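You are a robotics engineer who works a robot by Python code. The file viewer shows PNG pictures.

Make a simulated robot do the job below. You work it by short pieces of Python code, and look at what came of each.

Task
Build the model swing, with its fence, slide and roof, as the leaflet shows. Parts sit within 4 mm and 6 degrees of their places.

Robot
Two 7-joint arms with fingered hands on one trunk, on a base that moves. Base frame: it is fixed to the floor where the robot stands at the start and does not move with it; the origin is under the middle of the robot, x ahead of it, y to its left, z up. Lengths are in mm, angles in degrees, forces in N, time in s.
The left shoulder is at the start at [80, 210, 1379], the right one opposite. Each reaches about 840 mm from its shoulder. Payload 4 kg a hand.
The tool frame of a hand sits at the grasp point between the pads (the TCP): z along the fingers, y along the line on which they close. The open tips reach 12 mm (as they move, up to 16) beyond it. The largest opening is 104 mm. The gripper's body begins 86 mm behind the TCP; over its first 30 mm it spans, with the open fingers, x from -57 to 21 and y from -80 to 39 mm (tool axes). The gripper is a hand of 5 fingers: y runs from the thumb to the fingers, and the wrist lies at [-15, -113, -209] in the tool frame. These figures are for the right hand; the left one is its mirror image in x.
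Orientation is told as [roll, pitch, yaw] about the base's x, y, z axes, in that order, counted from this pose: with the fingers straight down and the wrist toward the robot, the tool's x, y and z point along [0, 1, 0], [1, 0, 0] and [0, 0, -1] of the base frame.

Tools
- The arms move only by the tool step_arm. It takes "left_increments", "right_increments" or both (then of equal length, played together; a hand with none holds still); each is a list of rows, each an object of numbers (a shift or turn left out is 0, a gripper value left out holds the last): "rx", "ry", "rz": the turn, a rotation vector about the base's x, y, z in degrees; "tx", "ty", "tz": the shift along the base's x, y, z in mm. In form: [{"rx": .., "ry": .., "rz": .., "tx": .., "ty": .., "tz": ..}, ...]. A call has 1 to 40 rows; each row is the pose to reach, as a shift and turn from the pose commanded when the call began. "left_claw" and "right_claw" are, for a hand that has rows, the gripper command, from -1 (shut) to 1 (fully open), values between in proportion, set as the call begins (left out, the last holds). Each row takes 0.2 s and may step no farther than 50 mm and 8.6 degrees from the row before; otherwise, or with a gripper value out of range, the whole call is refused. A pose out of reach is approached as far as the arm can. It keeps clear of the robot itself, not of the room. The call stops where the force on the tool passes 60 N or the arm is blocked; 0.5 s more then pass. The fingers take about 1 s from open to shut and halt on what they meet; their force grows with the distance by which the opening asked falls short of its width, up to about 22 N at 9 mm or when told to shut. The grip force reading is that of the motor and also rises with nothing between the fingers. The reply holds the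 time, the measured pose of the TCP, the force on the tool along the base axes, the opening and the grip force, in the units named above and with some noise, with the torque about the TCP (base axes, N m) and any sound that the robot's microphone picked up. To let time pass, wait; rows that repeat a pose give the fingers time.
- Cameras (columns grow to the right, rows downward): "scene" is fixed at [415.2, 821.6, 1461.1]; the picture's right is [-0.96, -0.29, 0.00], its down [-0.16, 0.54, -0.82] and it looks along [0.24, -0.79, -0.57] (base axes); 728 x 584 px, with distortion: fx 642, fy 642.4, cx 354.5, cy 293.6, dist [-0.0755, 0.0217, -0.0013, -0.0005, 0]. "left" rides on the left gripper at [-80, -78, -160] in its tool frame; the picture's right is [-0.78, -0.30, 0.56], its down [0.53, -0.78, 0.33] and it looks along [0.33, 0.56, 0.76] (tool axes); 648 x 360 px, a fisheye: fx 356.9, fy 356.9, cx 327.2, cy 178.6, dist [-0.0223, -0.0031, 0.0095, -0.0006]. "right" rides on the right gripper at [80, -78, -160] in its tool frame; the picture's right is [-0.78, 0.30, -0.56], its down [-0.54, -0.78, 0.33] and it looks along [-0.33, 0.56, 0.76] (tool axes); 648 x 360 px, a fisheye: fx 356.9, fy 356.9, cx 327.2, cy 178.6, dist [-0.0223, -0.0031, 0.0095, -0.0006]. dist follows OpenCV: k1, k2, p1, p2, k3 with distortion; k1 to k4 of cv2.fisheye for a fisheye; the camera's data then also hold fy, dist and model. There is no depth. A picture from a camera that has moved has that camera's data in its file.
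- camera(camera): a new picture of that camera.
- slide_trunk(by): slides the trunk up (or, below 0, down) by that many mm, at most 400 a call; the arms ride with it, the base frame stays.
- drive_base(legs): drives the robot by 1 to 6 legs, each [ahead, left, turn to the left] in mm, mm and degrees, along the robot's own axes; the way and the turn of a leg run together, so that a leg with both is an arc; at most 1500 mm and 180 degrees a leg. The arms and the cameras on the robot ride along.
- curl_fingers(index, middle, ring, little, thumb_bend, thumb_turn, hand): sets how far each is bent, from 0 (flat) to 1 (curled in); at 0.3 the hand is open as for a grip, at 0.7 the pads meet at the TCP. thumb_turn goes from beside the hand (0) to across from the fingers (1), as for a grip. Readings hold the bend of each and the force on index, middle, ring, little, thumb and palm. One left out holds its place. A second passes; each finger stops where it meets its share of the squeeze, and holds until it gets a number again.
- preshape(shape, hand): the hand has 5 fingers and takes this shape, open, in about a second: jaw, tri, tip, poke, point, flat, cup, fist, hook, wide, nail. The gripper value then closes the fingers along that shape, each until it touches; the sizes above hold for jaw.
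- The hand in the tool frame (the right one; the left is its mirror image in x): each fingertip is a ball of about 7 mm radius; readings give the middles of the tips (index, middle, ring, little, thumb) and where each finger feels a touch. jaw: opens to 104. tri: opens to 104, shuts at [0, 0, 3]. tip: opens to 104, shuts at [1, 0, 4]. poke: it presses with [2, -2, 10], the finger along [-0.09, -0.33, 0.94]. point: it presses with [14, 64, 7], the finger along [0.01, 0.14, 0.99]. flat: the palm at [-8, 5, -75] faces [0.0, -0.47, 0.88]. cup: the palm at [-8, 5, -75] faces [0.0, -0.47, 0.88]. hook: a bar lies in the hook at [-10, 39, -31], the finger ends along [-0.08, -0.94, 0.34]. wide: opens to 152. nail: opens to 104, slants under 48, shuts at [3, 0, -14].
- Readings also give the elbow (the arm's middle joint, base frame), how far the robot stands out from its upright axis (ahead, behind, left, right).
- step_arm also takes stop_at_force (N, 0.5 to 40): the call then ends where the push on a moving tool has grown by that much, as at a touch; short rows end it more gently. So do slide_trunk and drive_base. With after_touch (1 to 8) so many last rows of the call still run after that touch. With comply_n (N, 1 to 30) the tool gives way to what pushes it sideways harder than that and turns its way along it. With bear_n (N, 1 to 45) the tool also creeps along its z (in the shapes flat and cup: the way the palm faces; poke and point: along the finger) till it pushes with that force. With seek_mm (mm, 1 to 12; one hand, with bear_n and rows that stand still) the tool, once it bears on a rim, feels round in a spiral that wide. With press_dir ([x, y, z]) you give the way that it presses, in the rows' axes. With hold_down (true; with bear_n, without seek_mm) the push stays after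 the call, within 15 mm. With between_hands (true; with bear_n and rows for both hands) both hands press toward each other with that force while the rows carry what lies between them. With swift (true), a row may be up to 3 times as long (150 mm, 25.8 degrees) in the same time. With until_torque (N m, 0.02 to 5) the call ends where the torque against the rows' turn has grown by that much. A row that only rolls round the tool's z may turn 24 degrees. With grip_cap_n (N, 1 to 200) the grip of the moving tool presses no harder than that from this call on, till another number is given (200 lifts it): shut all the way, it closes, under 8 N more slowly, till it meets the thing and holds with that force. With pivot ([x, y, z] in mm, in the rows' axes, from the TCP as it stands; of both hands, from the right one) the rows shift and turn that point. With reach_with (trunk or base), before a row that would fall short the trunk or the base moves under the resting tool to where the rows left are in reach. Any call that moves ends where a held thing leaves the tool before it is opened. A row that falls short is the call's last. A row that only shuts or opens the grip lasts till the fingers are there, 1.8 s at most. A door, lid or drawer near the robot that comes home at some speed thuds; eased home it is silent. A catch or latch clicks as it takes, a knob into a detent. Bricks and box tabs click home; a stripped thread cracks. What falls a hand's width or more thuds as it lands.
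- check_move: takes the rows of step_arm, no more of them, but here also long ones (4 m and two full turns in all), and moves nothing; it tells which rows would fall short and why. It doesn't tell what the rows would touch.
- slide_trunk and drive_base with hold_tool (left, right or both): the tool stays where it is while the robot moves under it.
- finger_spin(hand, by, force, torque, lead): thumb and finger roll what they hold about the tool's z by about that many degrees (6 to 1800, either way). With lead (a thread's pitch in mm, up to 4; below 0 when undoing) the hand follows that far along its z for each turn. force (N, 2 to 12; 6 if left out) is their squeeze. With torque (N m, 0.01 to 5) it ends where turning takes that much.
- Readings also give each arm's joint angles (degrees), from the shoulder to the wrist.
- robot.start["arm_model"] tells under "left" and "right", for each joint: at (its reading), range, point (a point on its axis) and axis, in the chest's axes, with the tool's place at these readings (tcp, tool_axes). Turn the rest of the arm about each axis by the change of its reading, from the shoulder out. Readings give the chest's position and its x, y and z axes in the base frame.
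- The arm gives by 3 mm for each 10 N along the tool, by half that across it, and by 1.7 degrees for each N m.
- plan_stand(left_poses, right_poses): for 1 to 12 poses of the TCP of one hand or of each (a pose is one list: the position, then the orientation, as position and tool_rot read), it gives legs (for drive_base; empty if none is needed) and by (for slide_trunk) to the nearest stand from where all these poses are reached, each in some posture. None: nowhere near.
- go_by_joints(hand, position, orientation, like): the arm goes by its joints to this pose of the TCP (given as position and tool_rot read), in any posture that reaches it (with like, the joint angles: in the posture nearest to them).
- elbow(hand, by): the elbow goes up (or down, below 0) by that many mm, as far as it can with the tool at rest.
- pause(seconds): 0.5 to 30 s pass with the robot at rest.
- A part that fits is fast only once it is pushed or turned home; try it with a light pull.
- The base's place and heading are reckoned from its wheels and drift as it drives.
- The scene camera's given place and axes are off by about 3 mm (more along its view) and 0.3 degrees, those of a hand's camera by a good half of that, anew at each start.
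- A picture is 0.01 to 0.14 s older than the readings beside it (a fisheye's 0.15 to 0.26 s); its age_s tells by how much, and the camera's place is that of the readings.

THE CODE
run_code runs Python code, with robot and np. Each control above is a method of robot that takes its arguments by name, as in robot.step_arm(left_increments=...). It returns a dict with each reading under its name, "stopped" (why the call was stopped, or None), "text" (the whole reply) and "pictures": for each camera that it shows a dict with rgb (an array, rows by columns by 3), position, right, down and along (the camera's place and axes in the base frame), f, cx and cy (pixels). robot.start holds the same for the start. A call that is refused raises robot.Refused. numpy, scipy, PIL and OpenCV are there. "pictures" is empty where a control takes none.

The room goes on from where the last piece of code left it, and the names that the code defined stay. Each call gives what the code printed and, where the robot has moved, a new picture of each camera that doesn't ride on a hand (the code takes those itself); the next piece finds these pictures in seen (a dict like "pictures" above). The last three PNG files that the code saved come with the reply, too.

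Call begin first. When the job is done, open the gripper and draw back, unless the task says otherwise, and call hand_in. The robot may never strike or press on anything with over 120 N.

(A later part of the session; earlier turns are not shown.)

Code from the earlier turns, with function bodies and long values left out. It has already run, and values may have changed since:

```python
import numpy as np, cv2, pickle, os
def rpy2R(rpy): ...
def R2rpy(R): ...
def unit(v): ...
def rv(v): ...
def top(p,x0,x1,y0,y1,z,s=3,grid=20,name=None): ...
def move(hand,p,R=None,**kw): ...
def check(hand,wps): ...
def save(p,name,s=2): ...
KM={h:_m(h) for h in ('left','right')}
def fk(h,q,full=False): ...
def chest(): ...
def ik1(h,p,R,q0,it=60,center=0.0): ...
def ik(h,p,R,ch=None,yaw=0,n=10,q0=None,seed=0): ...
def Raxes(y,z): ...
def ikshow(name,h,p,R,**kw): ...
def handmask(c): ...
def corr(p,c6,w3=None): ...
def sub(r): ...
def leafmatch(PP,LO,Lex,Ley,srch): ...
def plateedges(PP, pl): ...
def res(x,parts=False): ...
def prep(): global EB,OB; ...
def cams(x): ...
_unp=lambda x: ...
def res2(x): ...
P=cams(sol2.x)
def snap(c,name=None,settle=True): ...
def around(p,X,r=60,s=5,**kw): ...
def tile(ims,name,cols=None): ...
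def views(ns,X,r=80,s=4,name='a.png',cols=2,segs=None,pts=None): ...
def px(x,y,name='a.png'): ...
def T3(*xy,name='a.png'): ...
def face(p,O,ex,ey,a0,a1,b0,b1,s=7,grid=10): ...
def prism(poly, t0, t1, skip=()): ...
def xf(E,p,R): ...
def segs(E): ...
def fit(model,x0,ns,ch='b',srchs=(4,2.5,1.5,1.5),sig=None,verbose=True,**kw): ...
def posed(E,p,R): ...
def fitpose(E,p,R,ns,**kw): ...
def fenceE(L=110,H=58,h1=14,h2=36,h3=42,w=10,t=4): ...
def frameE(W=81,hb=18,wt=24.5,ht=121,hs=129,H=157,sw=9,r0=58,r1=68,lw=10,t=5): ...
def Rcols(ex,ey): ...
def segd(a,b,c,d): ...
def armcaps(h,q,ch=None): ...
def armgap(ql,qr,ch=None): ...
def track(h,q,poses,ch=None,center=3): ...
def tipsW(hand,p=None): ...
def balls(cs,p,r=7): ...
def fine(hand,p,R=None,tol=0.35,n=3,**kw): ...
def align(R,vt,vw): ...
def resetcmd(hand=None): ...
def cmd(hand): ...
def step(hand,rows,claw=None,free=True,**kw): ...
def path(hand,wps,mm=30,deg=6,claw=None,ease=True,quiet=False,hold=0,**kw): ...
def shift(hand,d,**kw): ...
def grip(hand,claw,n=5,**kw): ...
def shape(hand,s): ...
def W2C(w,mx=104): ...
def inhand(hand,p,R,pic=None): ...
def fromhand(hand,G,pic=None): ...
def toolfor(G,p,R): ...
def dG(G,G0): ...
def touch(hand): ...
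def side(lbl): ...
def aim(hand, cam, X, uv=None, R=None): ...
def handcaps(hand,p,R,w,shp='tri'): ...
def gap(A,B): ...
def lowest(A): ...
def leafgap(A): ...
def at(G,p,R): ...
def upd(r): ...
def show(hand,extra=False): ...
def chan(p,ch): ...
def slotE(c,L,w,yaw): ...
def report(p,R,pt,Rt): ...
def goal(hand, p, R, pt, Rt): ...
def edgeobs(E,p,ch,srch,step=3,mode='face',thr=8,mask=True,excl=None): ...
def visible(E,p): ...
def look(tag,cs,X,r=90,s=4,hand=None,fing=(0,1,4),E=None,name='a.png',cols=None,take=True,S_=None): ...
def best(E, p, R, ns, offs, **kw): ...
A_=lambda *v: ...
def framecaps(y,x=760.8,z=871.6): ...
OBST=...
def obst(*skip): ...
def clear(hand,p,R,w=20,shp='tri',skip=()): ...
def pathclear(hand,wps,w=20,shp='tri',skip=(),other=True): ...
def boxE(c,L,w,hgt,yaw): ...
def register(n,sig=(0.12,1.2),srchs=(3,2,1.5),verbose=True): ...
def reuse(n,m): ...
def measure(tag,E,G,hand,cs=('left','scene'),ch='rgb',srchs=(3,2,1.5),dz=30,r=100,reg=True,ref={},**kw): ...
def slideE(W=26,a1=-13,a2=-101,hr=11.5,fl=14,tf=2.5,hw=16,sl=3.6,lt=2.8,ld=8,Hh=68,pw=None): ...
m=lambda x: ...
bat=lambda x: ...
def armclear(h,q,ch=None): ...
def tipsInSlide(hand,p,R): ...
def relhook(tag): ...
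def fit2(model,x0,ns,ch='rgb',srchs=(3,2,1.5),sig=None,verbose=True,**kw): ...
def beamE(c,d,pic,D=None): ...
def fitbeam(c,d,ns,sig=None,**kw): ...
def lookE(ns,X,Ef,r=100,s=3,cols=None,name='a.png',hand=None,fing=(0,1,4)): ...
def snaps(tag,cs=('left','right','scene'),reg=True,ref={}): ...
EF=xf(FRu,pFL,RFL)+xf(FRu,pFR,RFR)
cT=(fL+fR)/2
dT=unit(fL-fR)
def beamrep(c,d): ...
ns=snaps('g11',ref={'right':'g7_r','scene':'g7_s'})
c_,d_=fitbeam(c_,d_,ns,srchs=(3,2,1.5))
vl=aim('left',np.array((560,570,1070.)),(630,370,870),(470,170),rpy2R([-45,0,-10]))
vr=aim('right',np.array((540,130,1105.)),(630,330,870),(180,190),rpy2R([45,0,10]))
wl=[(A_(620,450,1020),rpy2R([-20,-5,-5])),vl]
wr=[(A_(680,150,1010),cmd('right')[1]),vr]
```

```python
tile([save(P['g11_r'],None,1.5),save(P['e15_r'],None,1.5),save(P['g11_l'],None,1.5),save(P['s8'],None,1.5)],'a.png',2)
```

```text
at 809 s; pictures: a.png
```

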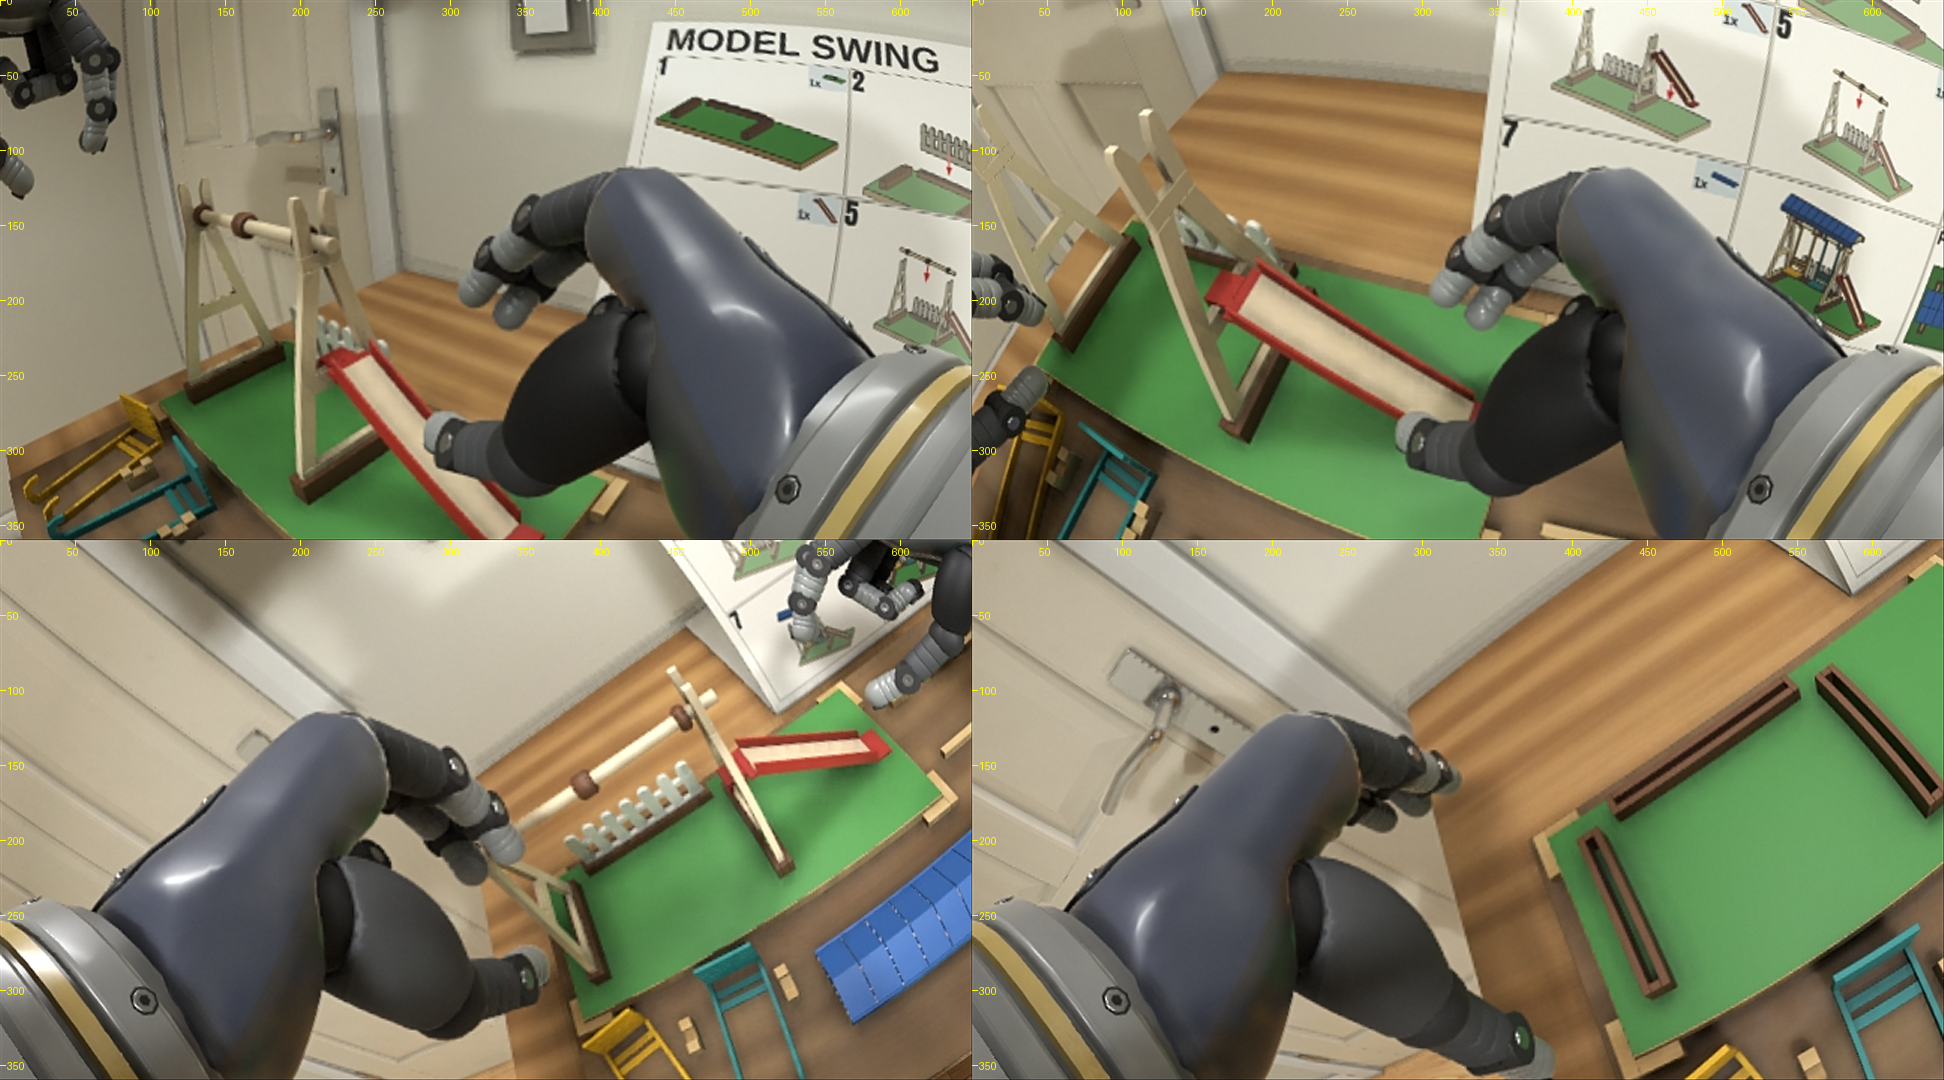

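```python
path('right',wr,mm=30); path('left',wl,mm=30); show('left',True)
ns=snaps('i1')
lookE(ns[:2],A_(625,360,870),None,r=115,s=4.1,cols=2)
```

```text
right pos [610.4, 177.4, 929.0] rot [39.1, 0.7, 7.2] F [0.3, 0.3, 0.4] w 40.5 gf 0.0 ff [0.0, 0.0, 0.0, 0.0, 0.0, 0.0] 
   err [ 0.3 -0.7 -0.3] 0.3 deg
left pos [617.3, 506.7, 893.0] rot [-42.5, 3.3, -11.7] F [0.0, -0.2, -0.4] w 29.8 gf 0.1 ff [0.1, 0.0, 0.0, 0.0, 0.0, 0.0] 
   err [ 1.4 -1.6 -0.5] 0.2 deg
left pos [617.3, 506.7, 893.0] rot [-42.5, 3.3, -11.7] F [0.0, -0.2, -0.4] w 29.8 gf 0.1 ff [0.1, 0.0, 0.0, 0.0, 0.0, 0.0] 
   q [59.0, 36.4, -17.1, 61.6, 62.2, -101.4, -31.2] elbow [328.7, 471.9, 990.0] chest [173.0, 120.9, 1243.6]
i1_l registered: n 261 med 0.24 model seen shifted by [-0.9 -0.1  0.4]
i1_r registered: n 194 med 0.28 model seen shifted by [-0.4  0.2  0.1]
i1_s registered: n 279 med 0.23 model seen shifted by [-0.   0.1 -0.1]
at 816 s; pictures: scene, a.png
```

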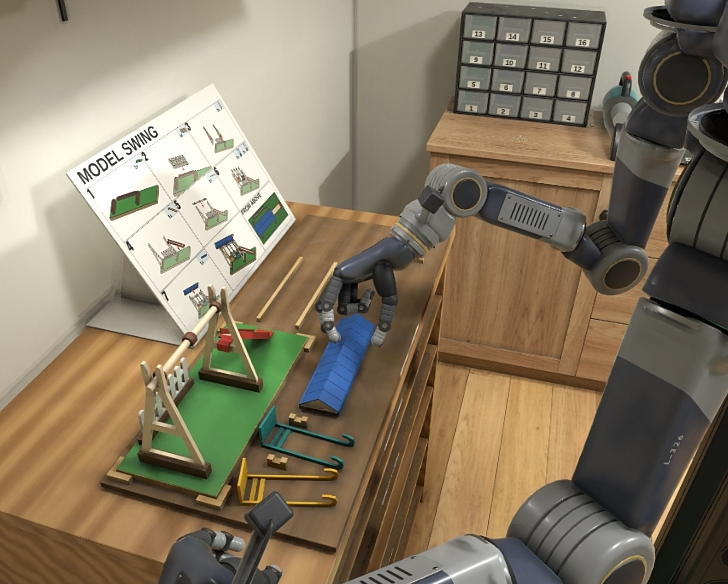

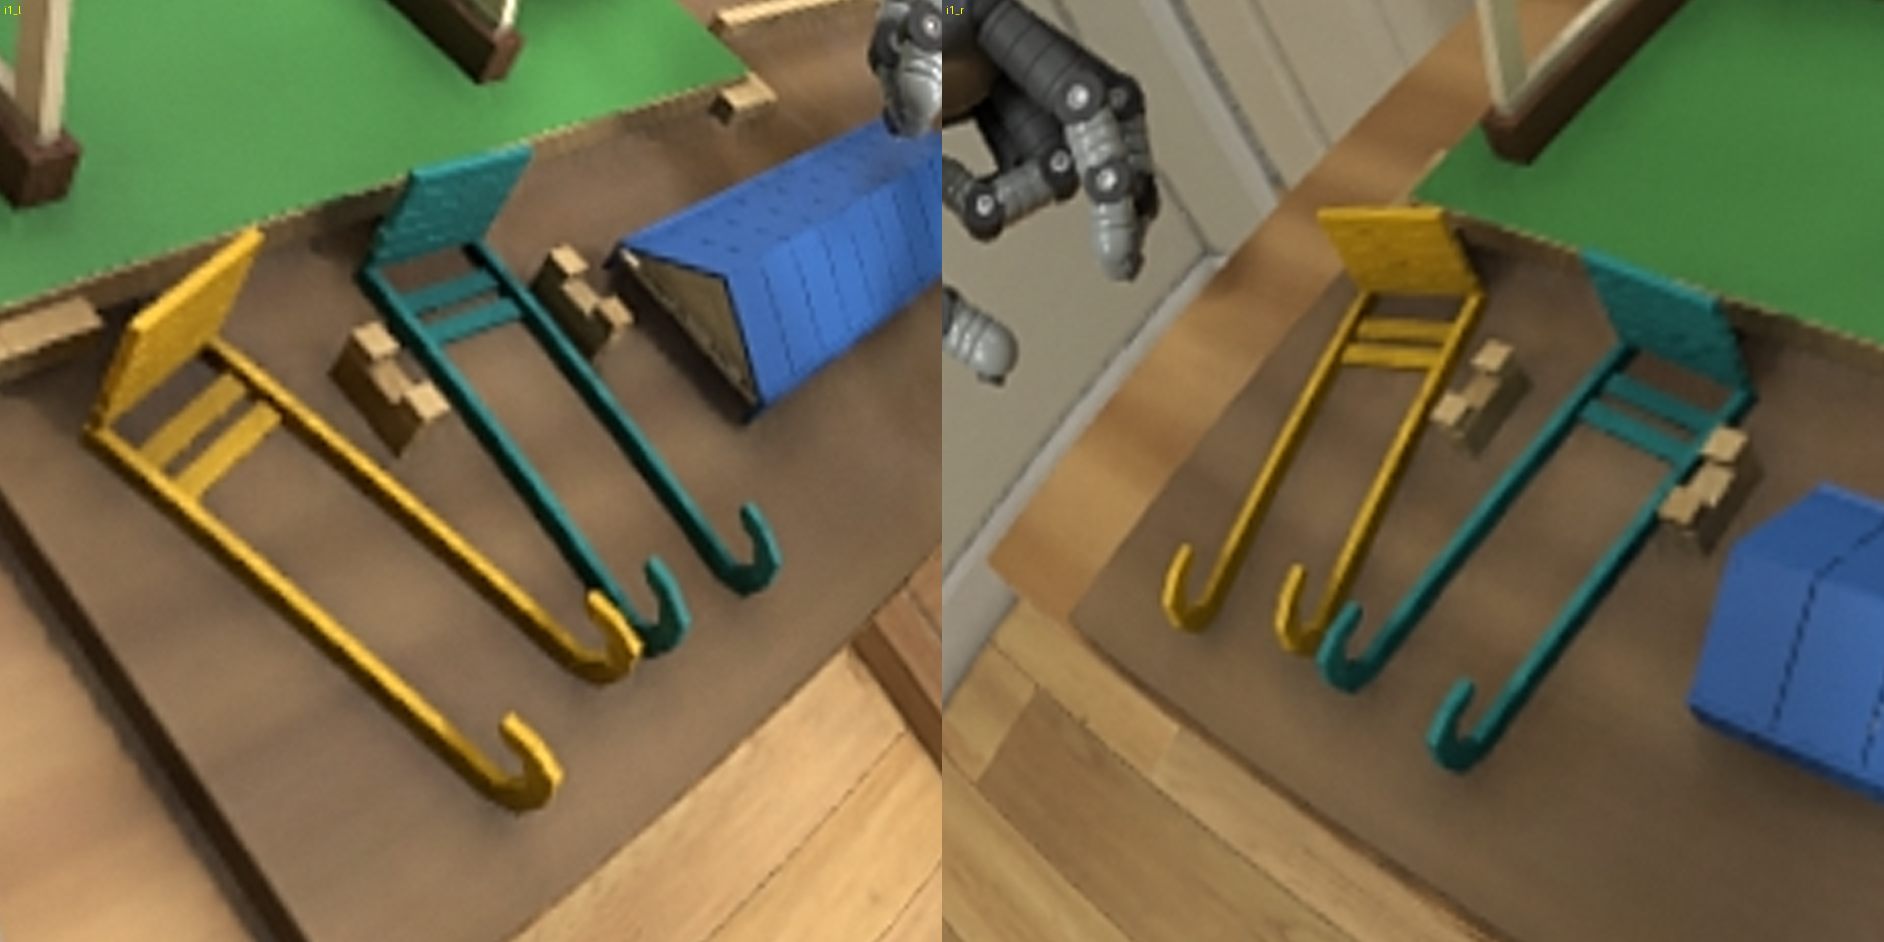

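```python
uy=unit([566-668,396.5-423.3,0]); wy=np.array([uy[1],-uy[0],0]); print(uy,wy)
Oy=A_(668,423.3,860)+1.5*wy*np.sign(wy[1])
ut=unit([572-678,304.3-300.6,0]); Ot=A_(678,300.6-1.5,860)
tile([face(P['i1_l'],Oy,uy,[0,0,1],-10,115,-6,40,s=14,grid=5),face(P['i1_r'],Ot,ut,[0,0,1],-10,115,-6,40,s=14,grid=5),face(P['i1_s'],Oy,uy,[0,0,1],-10,115,-6,40,s=14,grid=5)],'a.png',1)
```

```text
[-1.  -0.3  0. ] [-0.3  1.   0. ]
at 816 s; pictures: a.png
```

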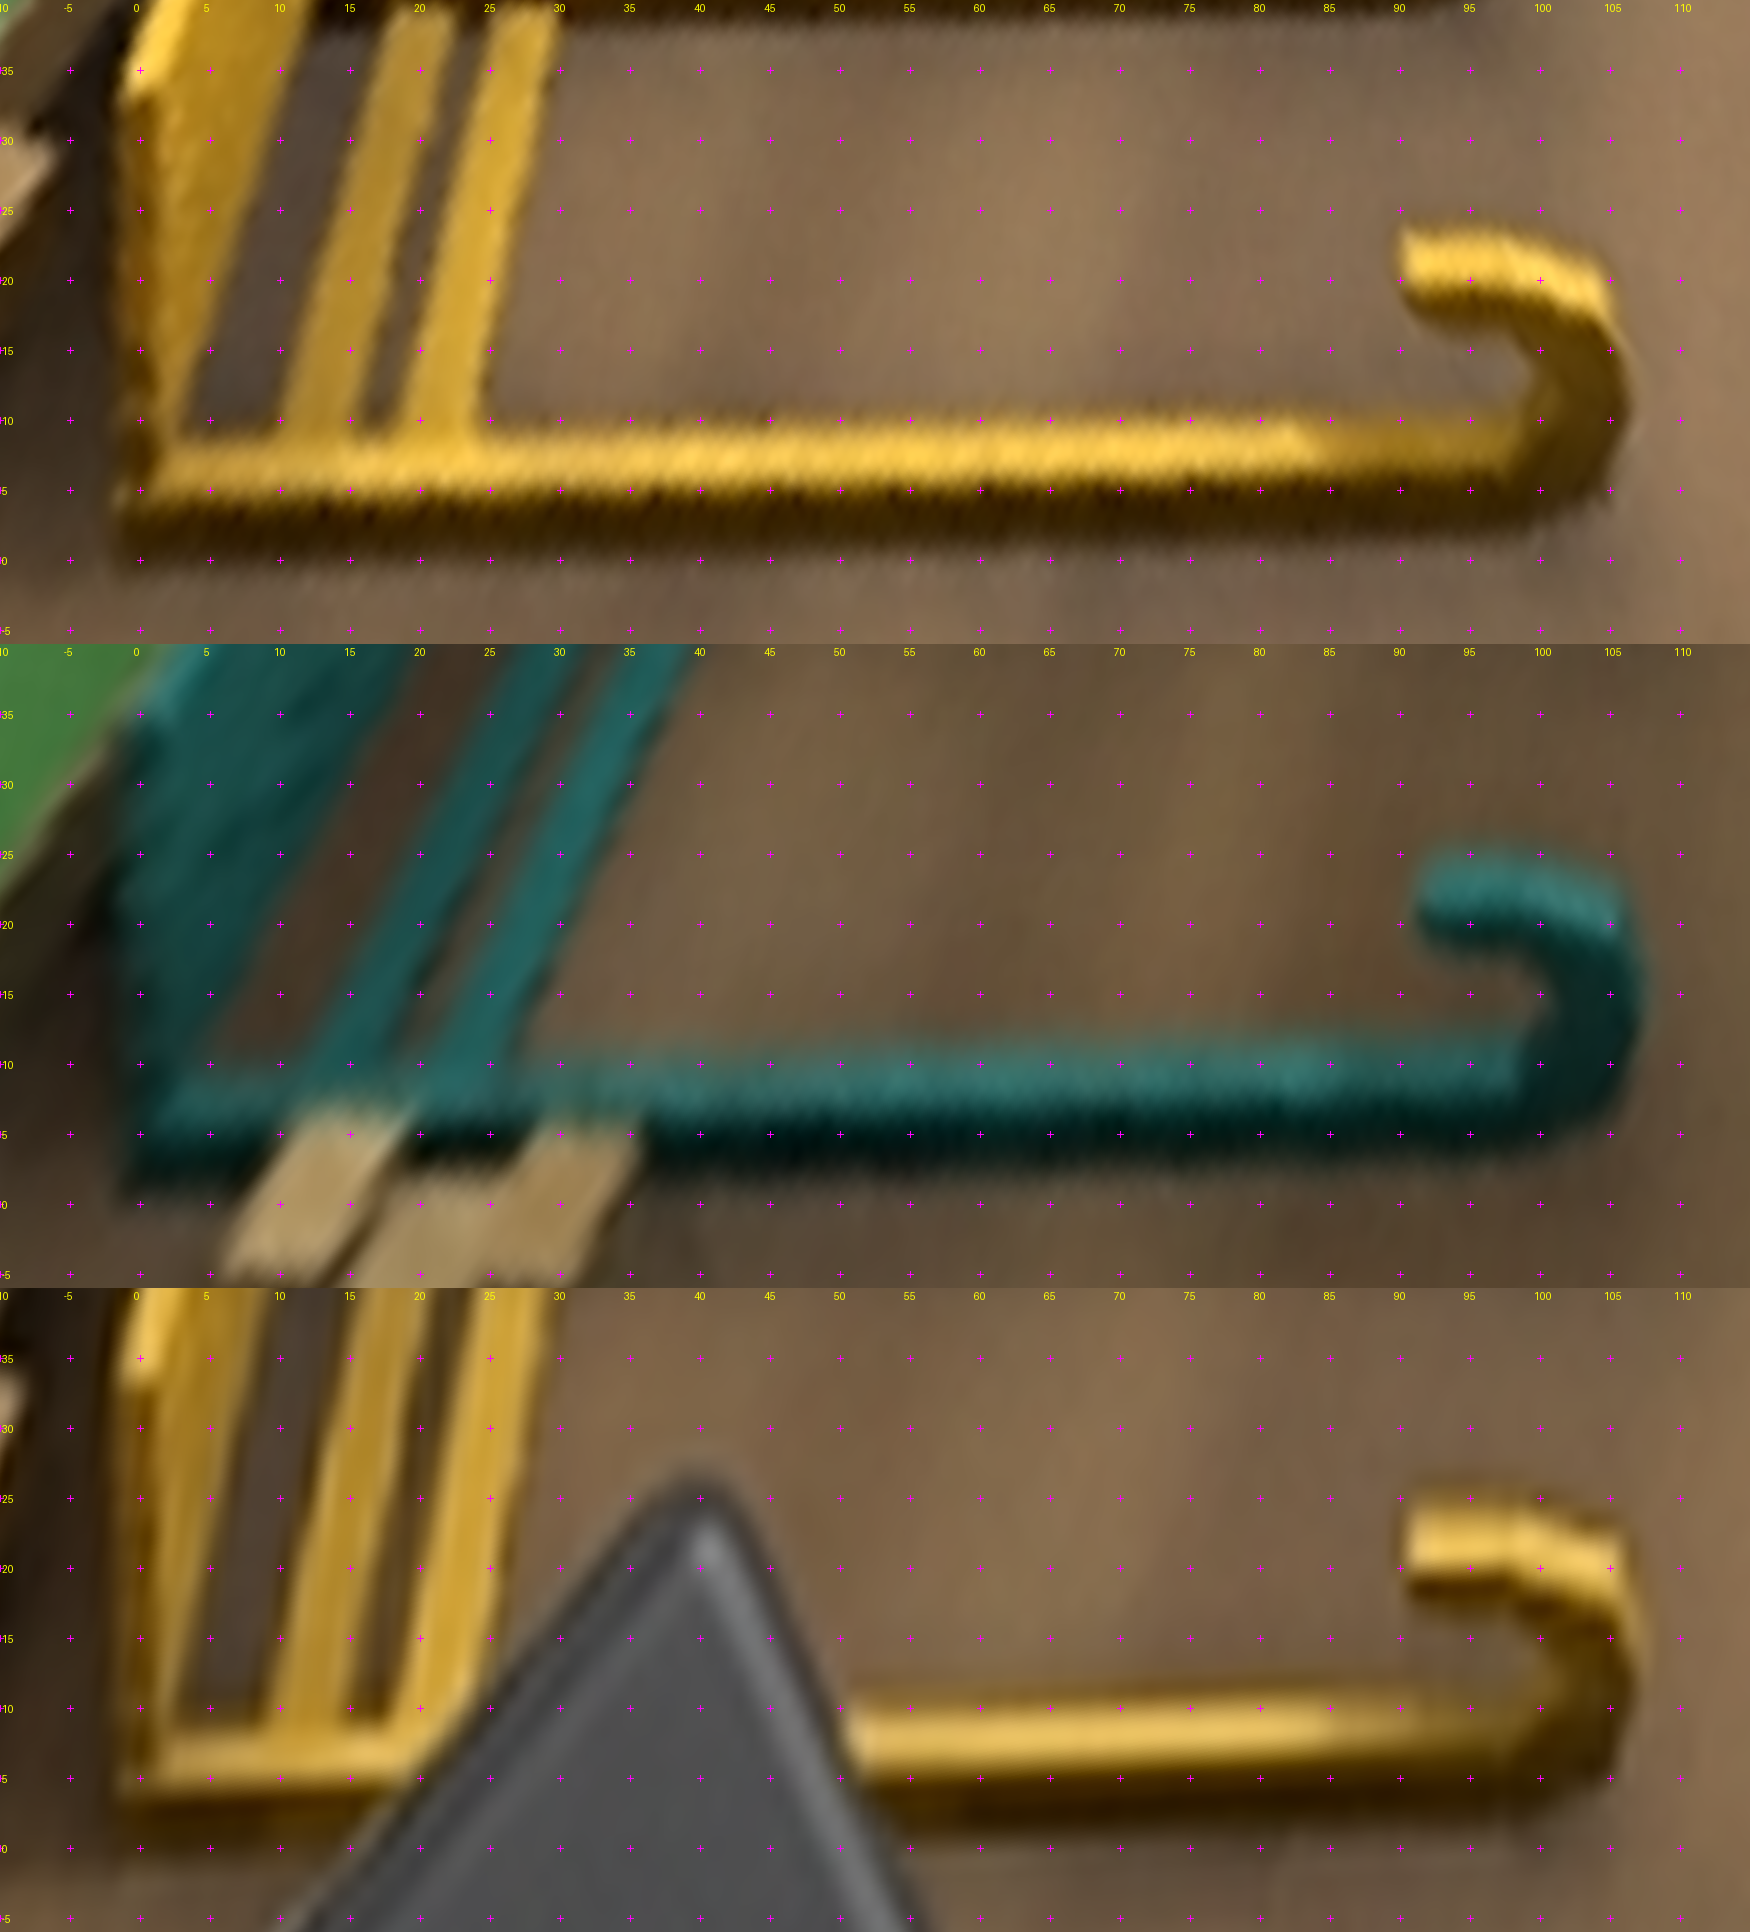

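```python
src='''
def swingE(Ls=98,D=32.5,W=41,rw=3,rt=4,ri=5,ts=3,tip=6.5,s1=9.5,s2=18.5,sw=5,Ws=None):
    # axes: f (front), u (up), w; origin in the hook's centre
    ro=ri+rt; Ws=Ws or W; E=[]
    hook=[(-ro,-Ls),(-ri,-Ls+ts),(-ri,0),(-ri*0.7,ri*0.7),(0,ri),(ri*0.7,ri*0.7),(ri,0),(ri+1.5,-tip),(ro-0.3,-tip),(ro,0),(ro*0.72,ro*0.8),(0,ro+0.3),(-ro*0.72,ro*0.8),(-ro,0)]
    for s_ in(-1,1):
        a,b=sorted((s_*W/2,s_*(W/2-rw))); E+=prism(hook,a,b,skip=(0,))
    seat=[(-ro,-Ls),(-ro+D,-Ls),(-ro+D,-Ls+ts),(-ri,-Ls+ts)]; E+=prism(seat,-Ws/2,Ws/2,skip=(3,))
    V=lambda a,u,w,n,m:(np.array([a,u,-w/2.]),np.array([a,u,w/2.]),np.array(n,float),np.array(m,float)); wi=W-2*rw
    E+=[V(-ro+D,-Ls,Ws,(1,0,0),(0,-1,0)),V(-ro+D,-Ls+ts,Ws,(1,0,0),(0,1,0)),V(-ro,-Ls,Ws,(-1,0,0),(0,-1,0)),V(-ro,-Ls+ts,wi,(-1,0,0),(0,1,0))]
    for s0 in(s1,s2):
        u0=-Ls+1.5+s0
        for a,n in((-ro+0.8,-1),(-ro+3.2,1)): E+=[V(a,u0,wi,(n,0,0),(0,-1,0)),V(a,u0+sw,wi,(n,0,0),(0,1,0))]
    return E
'''
open('lib22.py','w').write(src); exec(src)
def swpose(O,u,side):
    R=Rcols([0,0,1],u); w=R[:,2]*np.sign(R[:,2][1]); return O+u*96.5+[0,0,9]+side*w*20.5,R
pY,RY=swpose(Oy,uy,-1); pT,RT=swpose(Ot,ut,1)
reuse('g11_s','g7_s'); register('s7'); register('s8')
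NS=['i1_l','i1_r','i1_s','s7','g11_s']
WE=swingE()
pY,RY=fitpose(WE,pY,RY,NS,ch='rgb',srchs=(3,2,1.5)); pT,RT=fitpose(WE,pT,RT,NS,ch='rgb',srchs=(3,2,1.5))
d0=[98,32.5,41,3,4,5,3,6.5,9.5,18.5,5,41]
x=fit(lambda x:posed(swingE(*x[:12]),pY,RY)(x[12:18])+posed(swingE(*x[:12]),pT,RT)(x[18:]),d0+[0]*12,NS,ch='rgb',srchs=(2,1.5),sig=[2,2,1,.5,.5,.5,.5,1,1,1,1,1]+[2]*12)
SWD=x[:12]; WE=swingE(*SWD); pY,RY=pY+x[12:15],rv(x[15:18])@RY; pT,RT=pT+x[18:21],rv(x[21:])@RT
print(pY,RY.round(3).tolist(),pT,RT.round(3).tolist())
lookE(ns[:2],A_(625,360,870),lambda p_:xf(WE,pY,RY)+xf(WE,pT,RT),r=100,s=4.7,cols=2)
```

```text
s7 registered: n 270 med 0.13 model seen shifted by [ 0.1  0.1 -0.1]
s8 registered: n 249 med 0.14 model seen shifted by [ 0.1  0.1 -0.2]
fit [1.45, -1.34, -0.35, 1.61, -0.78, 1.7] 
  sd [0.04, 0.05, 0.07, 0.08, 0.06, 0.05] {'i1_l': (344, 0.41), 'i1_r': (343, 0.56), 'i1_s': (326, 0.27), 's7': (197, 0.56), 'g11_s': (341, 0.27)}
fit [1.01, 0.89, -0.19, 1.17, -1.18, -0.64] 
  sd [0.03, 0.06, 0.07, 0.09, 0.07, 0.05] {'i1_l': (346, 0.36), 'i1_r': (332, 0.62), 'i1_s': (361, 0.24), 's7': (265, 0.38), 'g11_s': (361, 0.23)}
fit [98.83, 33.63, 40.21, 3.15, 5.07, 4.23, 2.8, 6.43, 8.16, 17.25, 5.11, 39.78, -1.56, 0.41, 0.55, -1.61, 0.59, -0.54, -1.28, 0.82, 0.57, -1.22, 1.11, -0.61] 
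  sd [0.07, 0.08, 0.03, 0.02, 0.03, 0.04, 0.04, 0.15, 0.06, 0.06, 0.04, 0.1, 0.06, 0.03, 0.04, 0.05, 0.04, 0.03, 0.06, 0.03, 0.04, 0.06, 0.04, 0.03] {'i1_l': (692, 0.13), 'i1_r': (685, 0.14), 'i1_s': (694, 0.11), 's7': (451, 0.16), 'g11_s': (713, 0.11)}
[579.4 379.5 869.2] [[-0.003, -0.962, 0.274], [-0.0, -0.274, -0.962], [1.0, -0.003, 0.001]] [582.  324.7 869.4] [[-0.002, -0.998, -0.057], [0.001, 0.057, -0.998], [1.0, -0.002, 0.001]]
at 816 s; pictures: a.png
```

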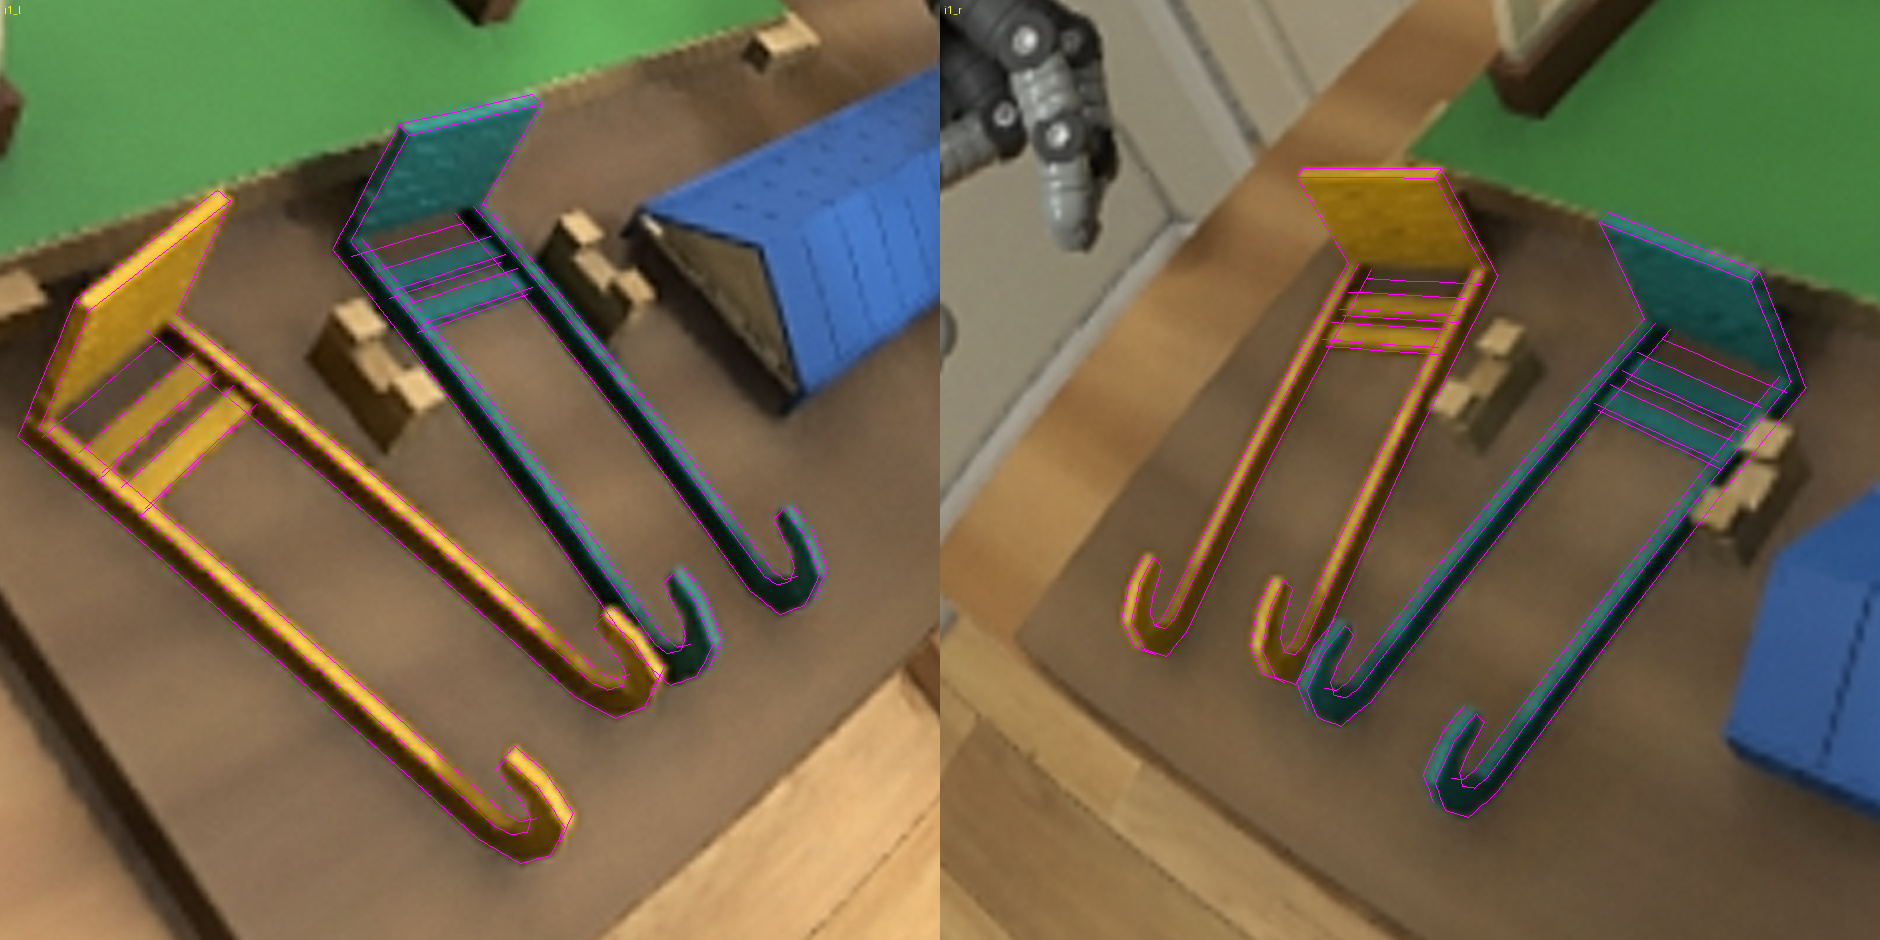

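```python
def capsegs(C,p):
    S_=[]
    for a,b,r,n in C:
        S_+=balls([a],p,r)+balls([b],p,r); s=unit(np.cross(b-a,a-p['position']))*r; S_+=[(a+s,b+s),(a-s,b-s)]
    return S_
ims=[]
for n,hd,w in [('g7_r','left',8),('g11_r','left',30),('g1_l','right',40),('e10_l','right',20)]:
    p_=P[n]; pp,RR=p_[hd+'_pose']; C=[c for c in handcaps(hd,pp,RR,w) if c[3][:2] in('ix','md','th')]
    ims.append(around(p_,pp-RR[:,2]*35,75,6,segs=capsegs(C,p_),tick=0))
tile(ims,'a.png',2)
```

```text
at 816 s; pictures: a.png
```

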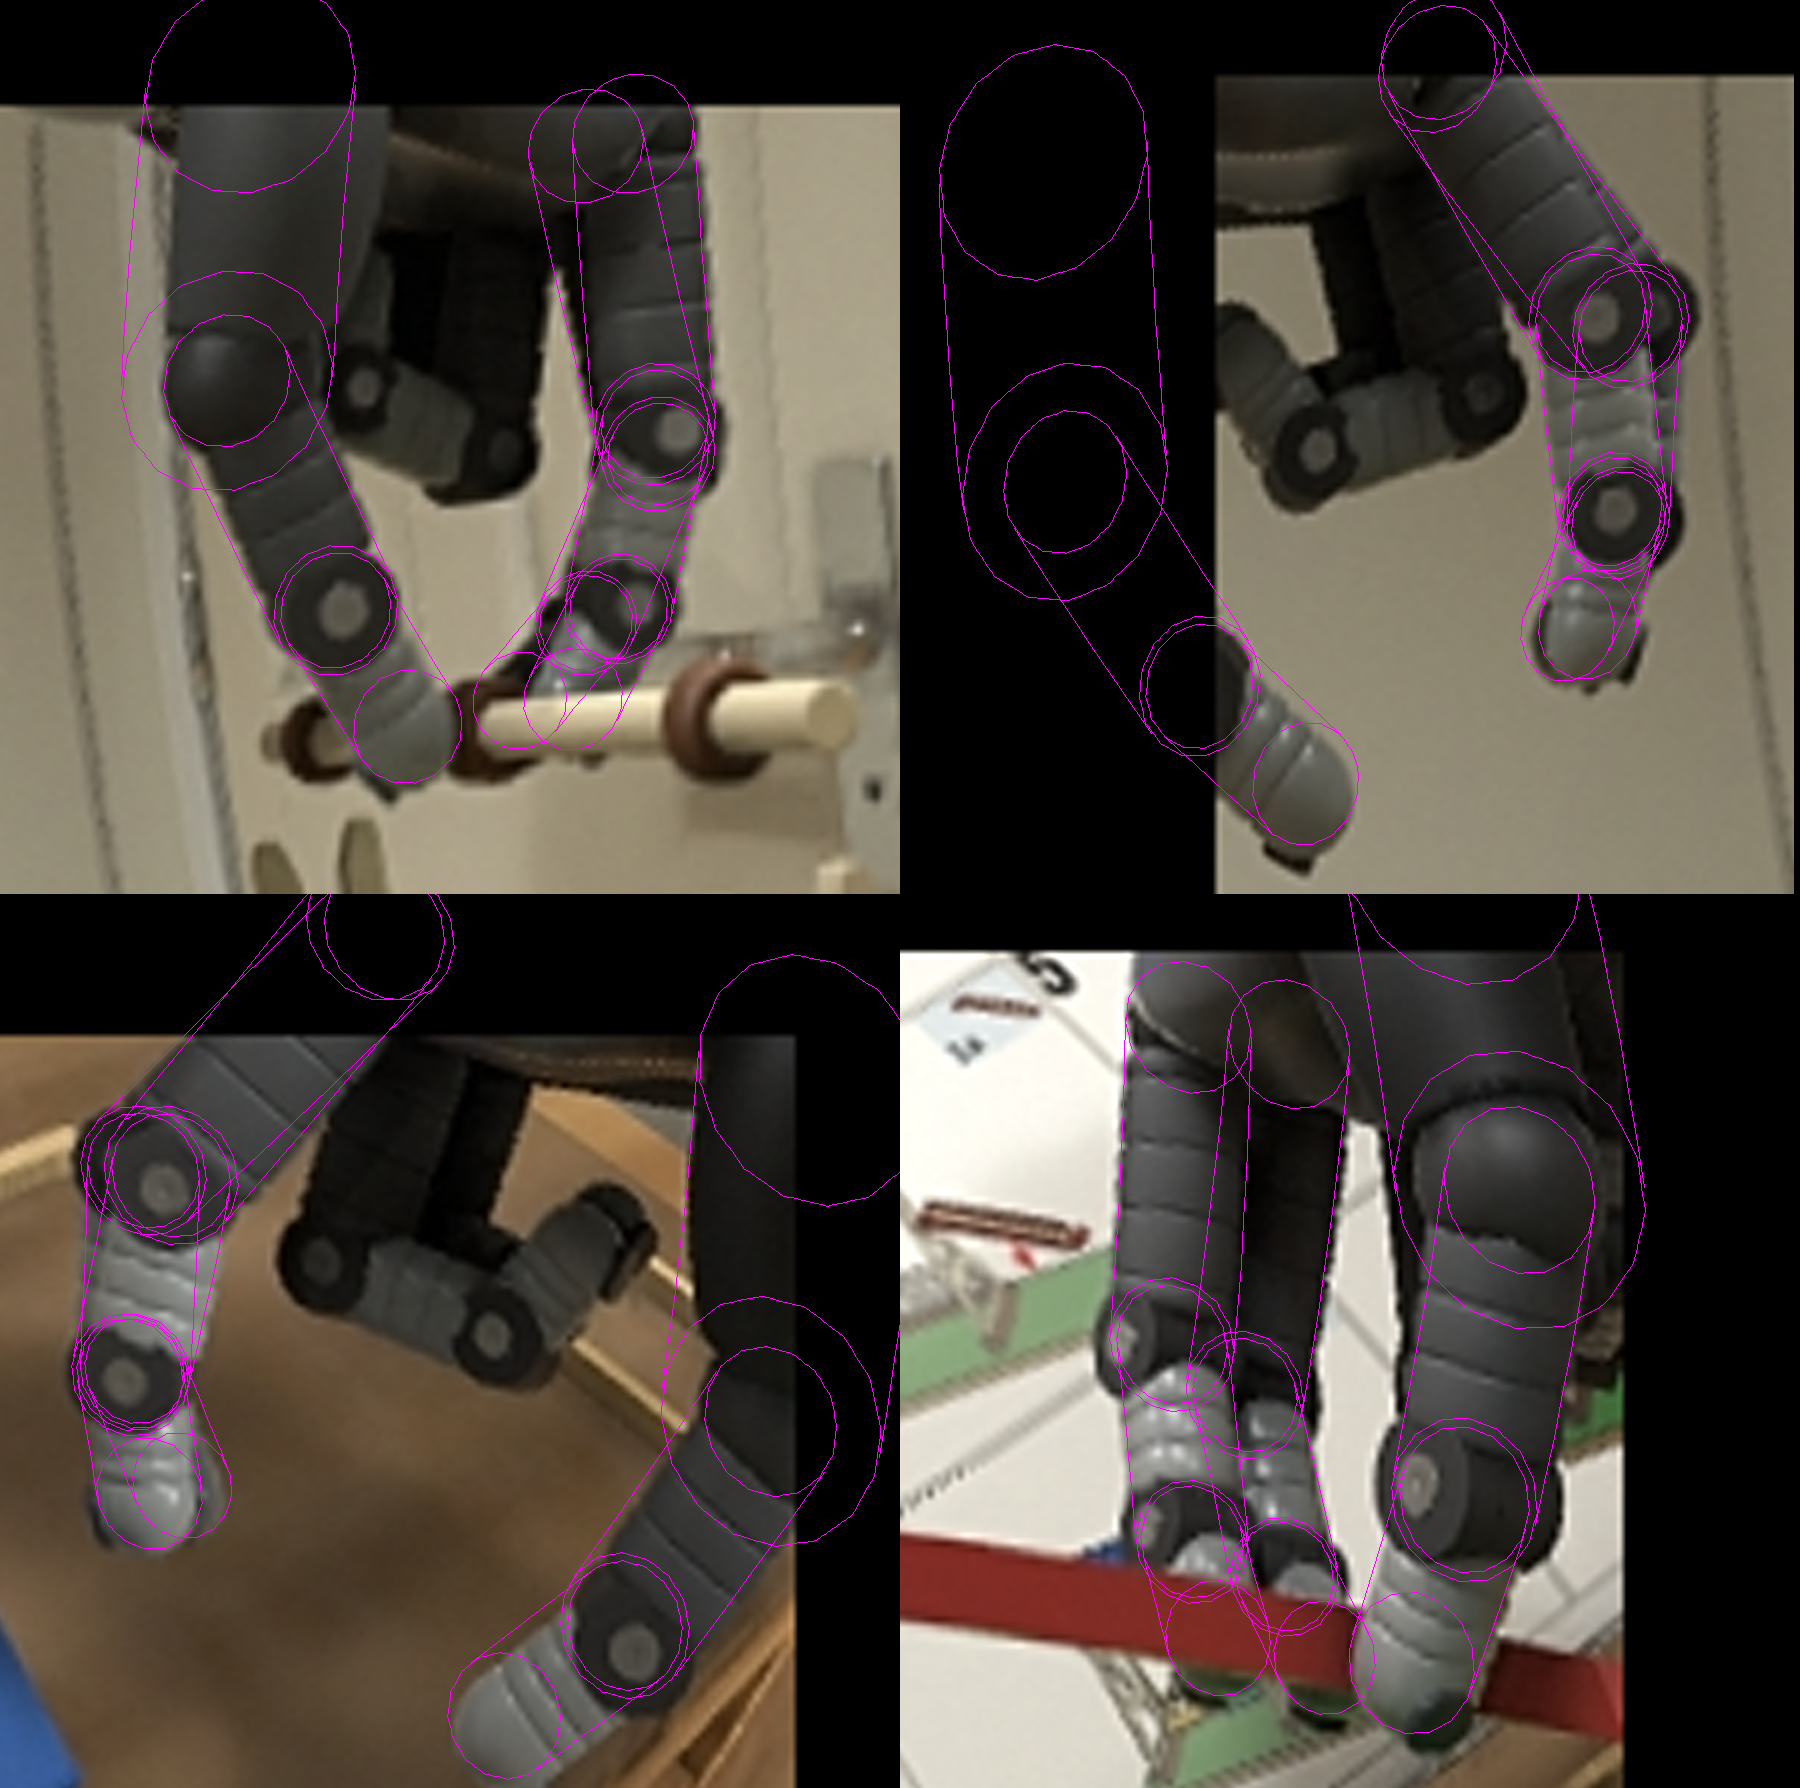

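```python
src='''
def boxd(X,c,h,R=np.eye(3)): return np.linalg.norm(np.maximum(abs((X-c)@R)-h,0),axis=-1)
BOX={'plate':(A_(760.9,281,865.8),A_(65,150,5.8),np.eye(3)),'board':(A_(697,98,850),A_(148,352,10),np.eye(3)),
 'V1':(A_(652,362,867),A_(13,4.5,7),np.eye(3)),'V2':(A_(652,292,867),A_(13,4.5,7),np.eye(3)),
 'stopL':(A_(706,425,864),A_(19,15,4),np.eye(3)),
 'sockL':(A_(760.5,406,878.6),A_(44.3,6.7,7),np.eye(3)),'sockR':(A_(761.2,255.8,878.6),A_(44.3,6.7,7),np.eye(3)),'fence':(A_(813.5,331.3,897),A_(3,55,26),np.eye(3))}
def seatbox(p,R): return (p+R@[7.5,-97.4,0],A_(17,1.5,20),R)
def rodcaps(p,R,n='rod'): return [(p+R@[-6.7,-97,s_*18.5],p+R@[-6.7,0,s_*18.5],3,n) for s_ in(-1,1)]+[(p+R@[0,0,s_*18.5],p+R@[0,0.1,s_*18.5],9.5,n+'hook') for s_ in(-1,1)]
def gapB(C,B):
    return min((round(float(boxd(np.linspace(a,b,9),*v).min()-r),1),n,k) for a,b,r,n in C for k,v in B.items())
def full(hand,p,R,w,B={},O=[],skip=('swings','sock','fence')):
    C=handcaps(hand,p,R,w); g=gap(C,obst(*skip)+O); return gapB(C,{**BOX,**B}),(float(g[0]),)+g[1:]
def Gsw(gam=0,w=0,f=19.5):
    R=rv([0,gam,0])@Raxes([0,-1,0],[-1,0,0]); return A_(f-3.5,-97.4,w)-R[:,2]*3.5,R
def hang(y,th,bf=0,bu=0):
    # swing pose with the beam's axis at (bf,bu) in the swing's axes, seat swung forward by th
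    t=np.radians(th); R=rv([0,0,0.42])@Rcols([-np.cos(t),0,np.sin(t)],[np.sin(t),0,np.cos(t)]); c=cT+dT*y
    return c-R@[bf,bu,0],R
'''
open('lib23.py','w').write(src); exec(src)
OBST['roof']=[(A_(636+s_,78,z_),A_(631+s_,259,z_),7,'roof') for s_,z_ in((-22,866),(-11,872),(0,878),(11,872),(22,866))]
print('pick')
for nm,(p_,R_),o in (('teal',(pT,RT),(pY,RY)),('yel',(pY,RY),(pT,RT))):
    for gam in (-25,-12,0,12,25):
        t=at(Gsw(gam),p_,R_); print(nm,gam,t[0].round(1),np.round(R2rpy(t[1])),full('left',*t,18,{'oseat':seatbox(*o)},rodcaps(*o)+rodcaps(p_,R_,'own')))
print('hang')
for nm,y,B,O in (('teal first',-33.6,{'oseat':seatbox(pY,RY)},rodcaps(pY,RY)),('yel first',33.6,{'oseat':seatbox(pT,RT)},rodcaps(pT,RT)),('yel second',33.6,{'oseat':seatbox(*hang(-33.6,0))},rodcaps(*hang(-33.6,0)))):
    for th in (12,16,20,25):
        t=at(Gsw(0),*hang(y,th)); print(nm,th,t[0].round(1),np.round(R2rpy(t[1])),full('left',*t,12,B,O))
```

```text
pick
teal -25 [679.1 317.7 888.7] [25. -0. -3.] ((3.0, 'ix0', 'plate'), (17.0, 'ix0', 'own'))
teal -12 [679.2 318.4 889. ] [12. -0. -3.] ((4.8, 'ix0', 'plate'), (18.0, 'ix0', 'own'))
teal 0 [679.2 319.2 889. ] [-0. -0. -3.] ((6.5, 'md0', 'plate'), (18.7, 'th0', 'own'))
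teal 12 [679.3 319.9 889. ] [-12.  -0.  -3.] ((4.6, 'md0', 'plate'), (17.8, 'md0', 'own'))
teal 25 [679.3 320.6 888.7] [-25.  -0.  -3.] ((2.7, 'md0', 'plate'), (16.2, 'palm', 'leg406'))
yel -25 [673.4 404.7 888.7] [25. -0. 16.] ((4.2, 'ix0', 'plate'), (4.3, 'md2', 'leg406'))
yel -12 [673.2 405.4 888.9] [12. -0. 16.] ((5.8, 'ix0', 'plate'), (9.6, 'md2', 'leg406'))
yel 0 [673.  406.1 889. ] [-0. -0. 16.] ((7.4, 'ix0', 'plate'), (13.3, 'ix2', 'leg406'))
yel 12 [672.8 406.8 888.9] [-12.  -0.  16.] ((8.2, 'md0', 'plate'), (15.6, 'ix1', 'leg406'))
yel 25 [672.6 407.5 888.7] [-25.  -0.  16.] ((6.3, 'md0', 'stopL'), (16.7, 'md0', 'own'))
hang
teal first 12 [721.5 296.9 912.5] [   0.   78. -180.] ((3.2, 'md2', 'V2'), (6.2, 'palm', 'roof'))
teal first 16 [715.2 296.9 915.4] [   0.   74. -180.] ((5.4, 'md2', 'V2'), (15.9, 'palm', 'roof'))
teal first 20 [709.2 296.8 918.8] [   0.   70. -180.] ((8.2, 'md2', 'V2'), (25.1, 'md2', 'roof'))
teal first 25 [702.  296.8 923.7] [   0.   65. -180.] ((16.8, 'md2', 'V2'), (27.2, 'md2', 'roof'))
yel first 12 [721.  364.1 912.5] [   0.   78. -180.] ((-9.0, 'rg2', 'oseat'), (12.6, 'md2', 'rod'))
yel first 16 [714.7 364.1 915.4] [   0.   74. -180.] ((-5.5, 'rg2', 'oseat'), (16.3, 'md2', 'rod'))
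yel first 20 [708.7 364.  918.8] [   0.   70. -180.] ((2.3, 'rg2', 'oseat'), (21.2, 'md2', 'rod'))
yel first 25 [701.5 364.  923.7] [   0.   65. -180.] ((9.7, 'md1', 'oseat'), (28.6, 'md2', 'rod'))
yel second 12 [721.  364.1 912.5] [   0.   78. -180.] ((3.1, 'md2', 'V1'), (21.7, 'ix0', 'leg406'))
yel second 16 [714.7 364.1 915.4] [   0.   74. -180.] ((5.3, 'md2', 'V1'), (24.0, 'ix0', 'leg406'))
yel second 20 [708.7 364.  918.8] [   0.   70. -180.] ((8.3, 'md2', 'V1'), (27.6, 'ix0', 'leg406'))
yel second 25 [701.5 364.  923.7] [   0.   65. -180.] ((16.9, 'md2', 'V1'), (33.5, 'ix0', 'leg406'))
at 816 s; pictures: none, as the robot has not moved
```

```python
G0=Gsw(0); tp=at(G0,pT,RT); th_=at(G0,*hang(-33.6,18)); ta=at(G0,*hang(-33.6,45,16,30))
print(th_[0],ta[0])
for z in (1163,1243,1323):
    ch=[173,120,z]; print('chest',z)
    ikshow('pick','left',*tp,ch=ch,n=14); ikshow('hang','left',*th_,ch=ch,n=14); ikshow('appr','left',*ta,ch=ch,n=14)
print(KM['left'][1])
```

```text
[712.2 296.8 917.1] [668.2 296.5 916.1]
chest 1163
pick left 
     margin 40 [ 57.  80. -97. 107.  48. -63.  57.] elbow [ 396.  588. 1113.]
     margin 35 [-53.  63.  85. 107. -36. -80. -53.] elbow [ 394.  106. 1024.]
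     margin 35 [  55.   89. -104.  107. -129.   56. -116.] elbow [ 407.  587. 1165.]
hang left 
     margin 37 [  48.   72.  -95.  110.   40.  -76. -113.] elbow [ 428.  556. 1074.]
     margin 37 [-67.  72.  95. 110. -47. -67. 132.] elbow [ 346.   59. 1075.]
     margin 30 [-67.  71.  94. 110. 134.  68. -48.] elbow [ 344.   61. 1068.]
appr left 
     margin 34 [-58.  89.  93. 100.  97.  81. -42.] elbow [ 392.   65. 1158.]
     margin 33 [ 42.  91. -95. 100. -96.  81.  59.] elbow [ 460.  545. 1172.]
     margin 33 [-58.  88.  92. 100. -82. -82. 138.] elbow [ 392.   65. 1152.]
chest 1243
pick left 
     margin 41 [  57.   70. -106.  102.   35.  -56.   59.] elbow [ 388.  578. 1145.]
     margin 37 [-49.  27.  66. 102. -10. -78. -26.] elbow [321. 220. 973.]
     margin 37 [ 36.  18. -41. 102.   9. -78.   5.] elbow [307. 386. 953.]
hang left 
     margin 40 [-67.  67. 107. 104. -36. -56. 127.] elbow [ 342.   66. 1132.]
     margin 37 [  52.   39.  -87.  104.   16.  -77. -135.] elbow [ 350.  493. 1011.]
     margin 17 [-69.  60. 102. 104. 147.  60. -45.] elbow [ 325.   80. 1095.]
appr left 
     margin 40 [-57.  84. 105.  97. 104.  70. -44.] elbow [ 399.   70. 1216.]
     margin 40 [  41.   80. -103.   97. -108.   75.   60.] elbow [ 460.  541. 1198.]
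     margin 36 [  42.   76.  -98.   97.   68.  -79. -122.] elbow [ 452.  541. 1172.]
chest 1323
pick left 
     margin 52 [ 35.  10. -38.  92.   6. -63.   1.] elbow [ 276.  363. 1025.]
     margin 51 [  1.   9.   2.  92.   3. -64.  -6.] elbow [ 275.  330. 1024.]
     margin 51 [-23.   9.  28.  92.   2. -64. -10.] elbow [ 277.  309. 1025.]
hang left 
     margin 32 [-66.  59. 115.  93. -25. -47. 125.] elbow [ 338.   84. 1175.]
     margin 31 [  58.   27.  -90.   93.    6.  -65. -141.] elbow [ 306.  455. 1056.]
     margin 8 [-71.  50. 108.  93. 156.  51. -44.] elbow [ 309.  104. 1134.]
appr left 
     margin 40 [  41.   69. -107.   90. -119.   70.   58.] elbow [ 450.  530. 1220.]
     margin 40 [  43.   62. -101.   90.   55.  -75. -126.] elbow [ 432.  526. 1186.]
     margin 36 [-56.  73. 111.  90. 114.  64. -43.] elbow [ 398.   81. 1242.]
[[-107.  107.]
 [ -66.  124.]
 [-147.  147.]
 [   2.  147.]
 [-164.  164.]
 [-115.  115.]
 [-172.  172.]]
at 816 s; pictures: none, as the robot has not moved
```

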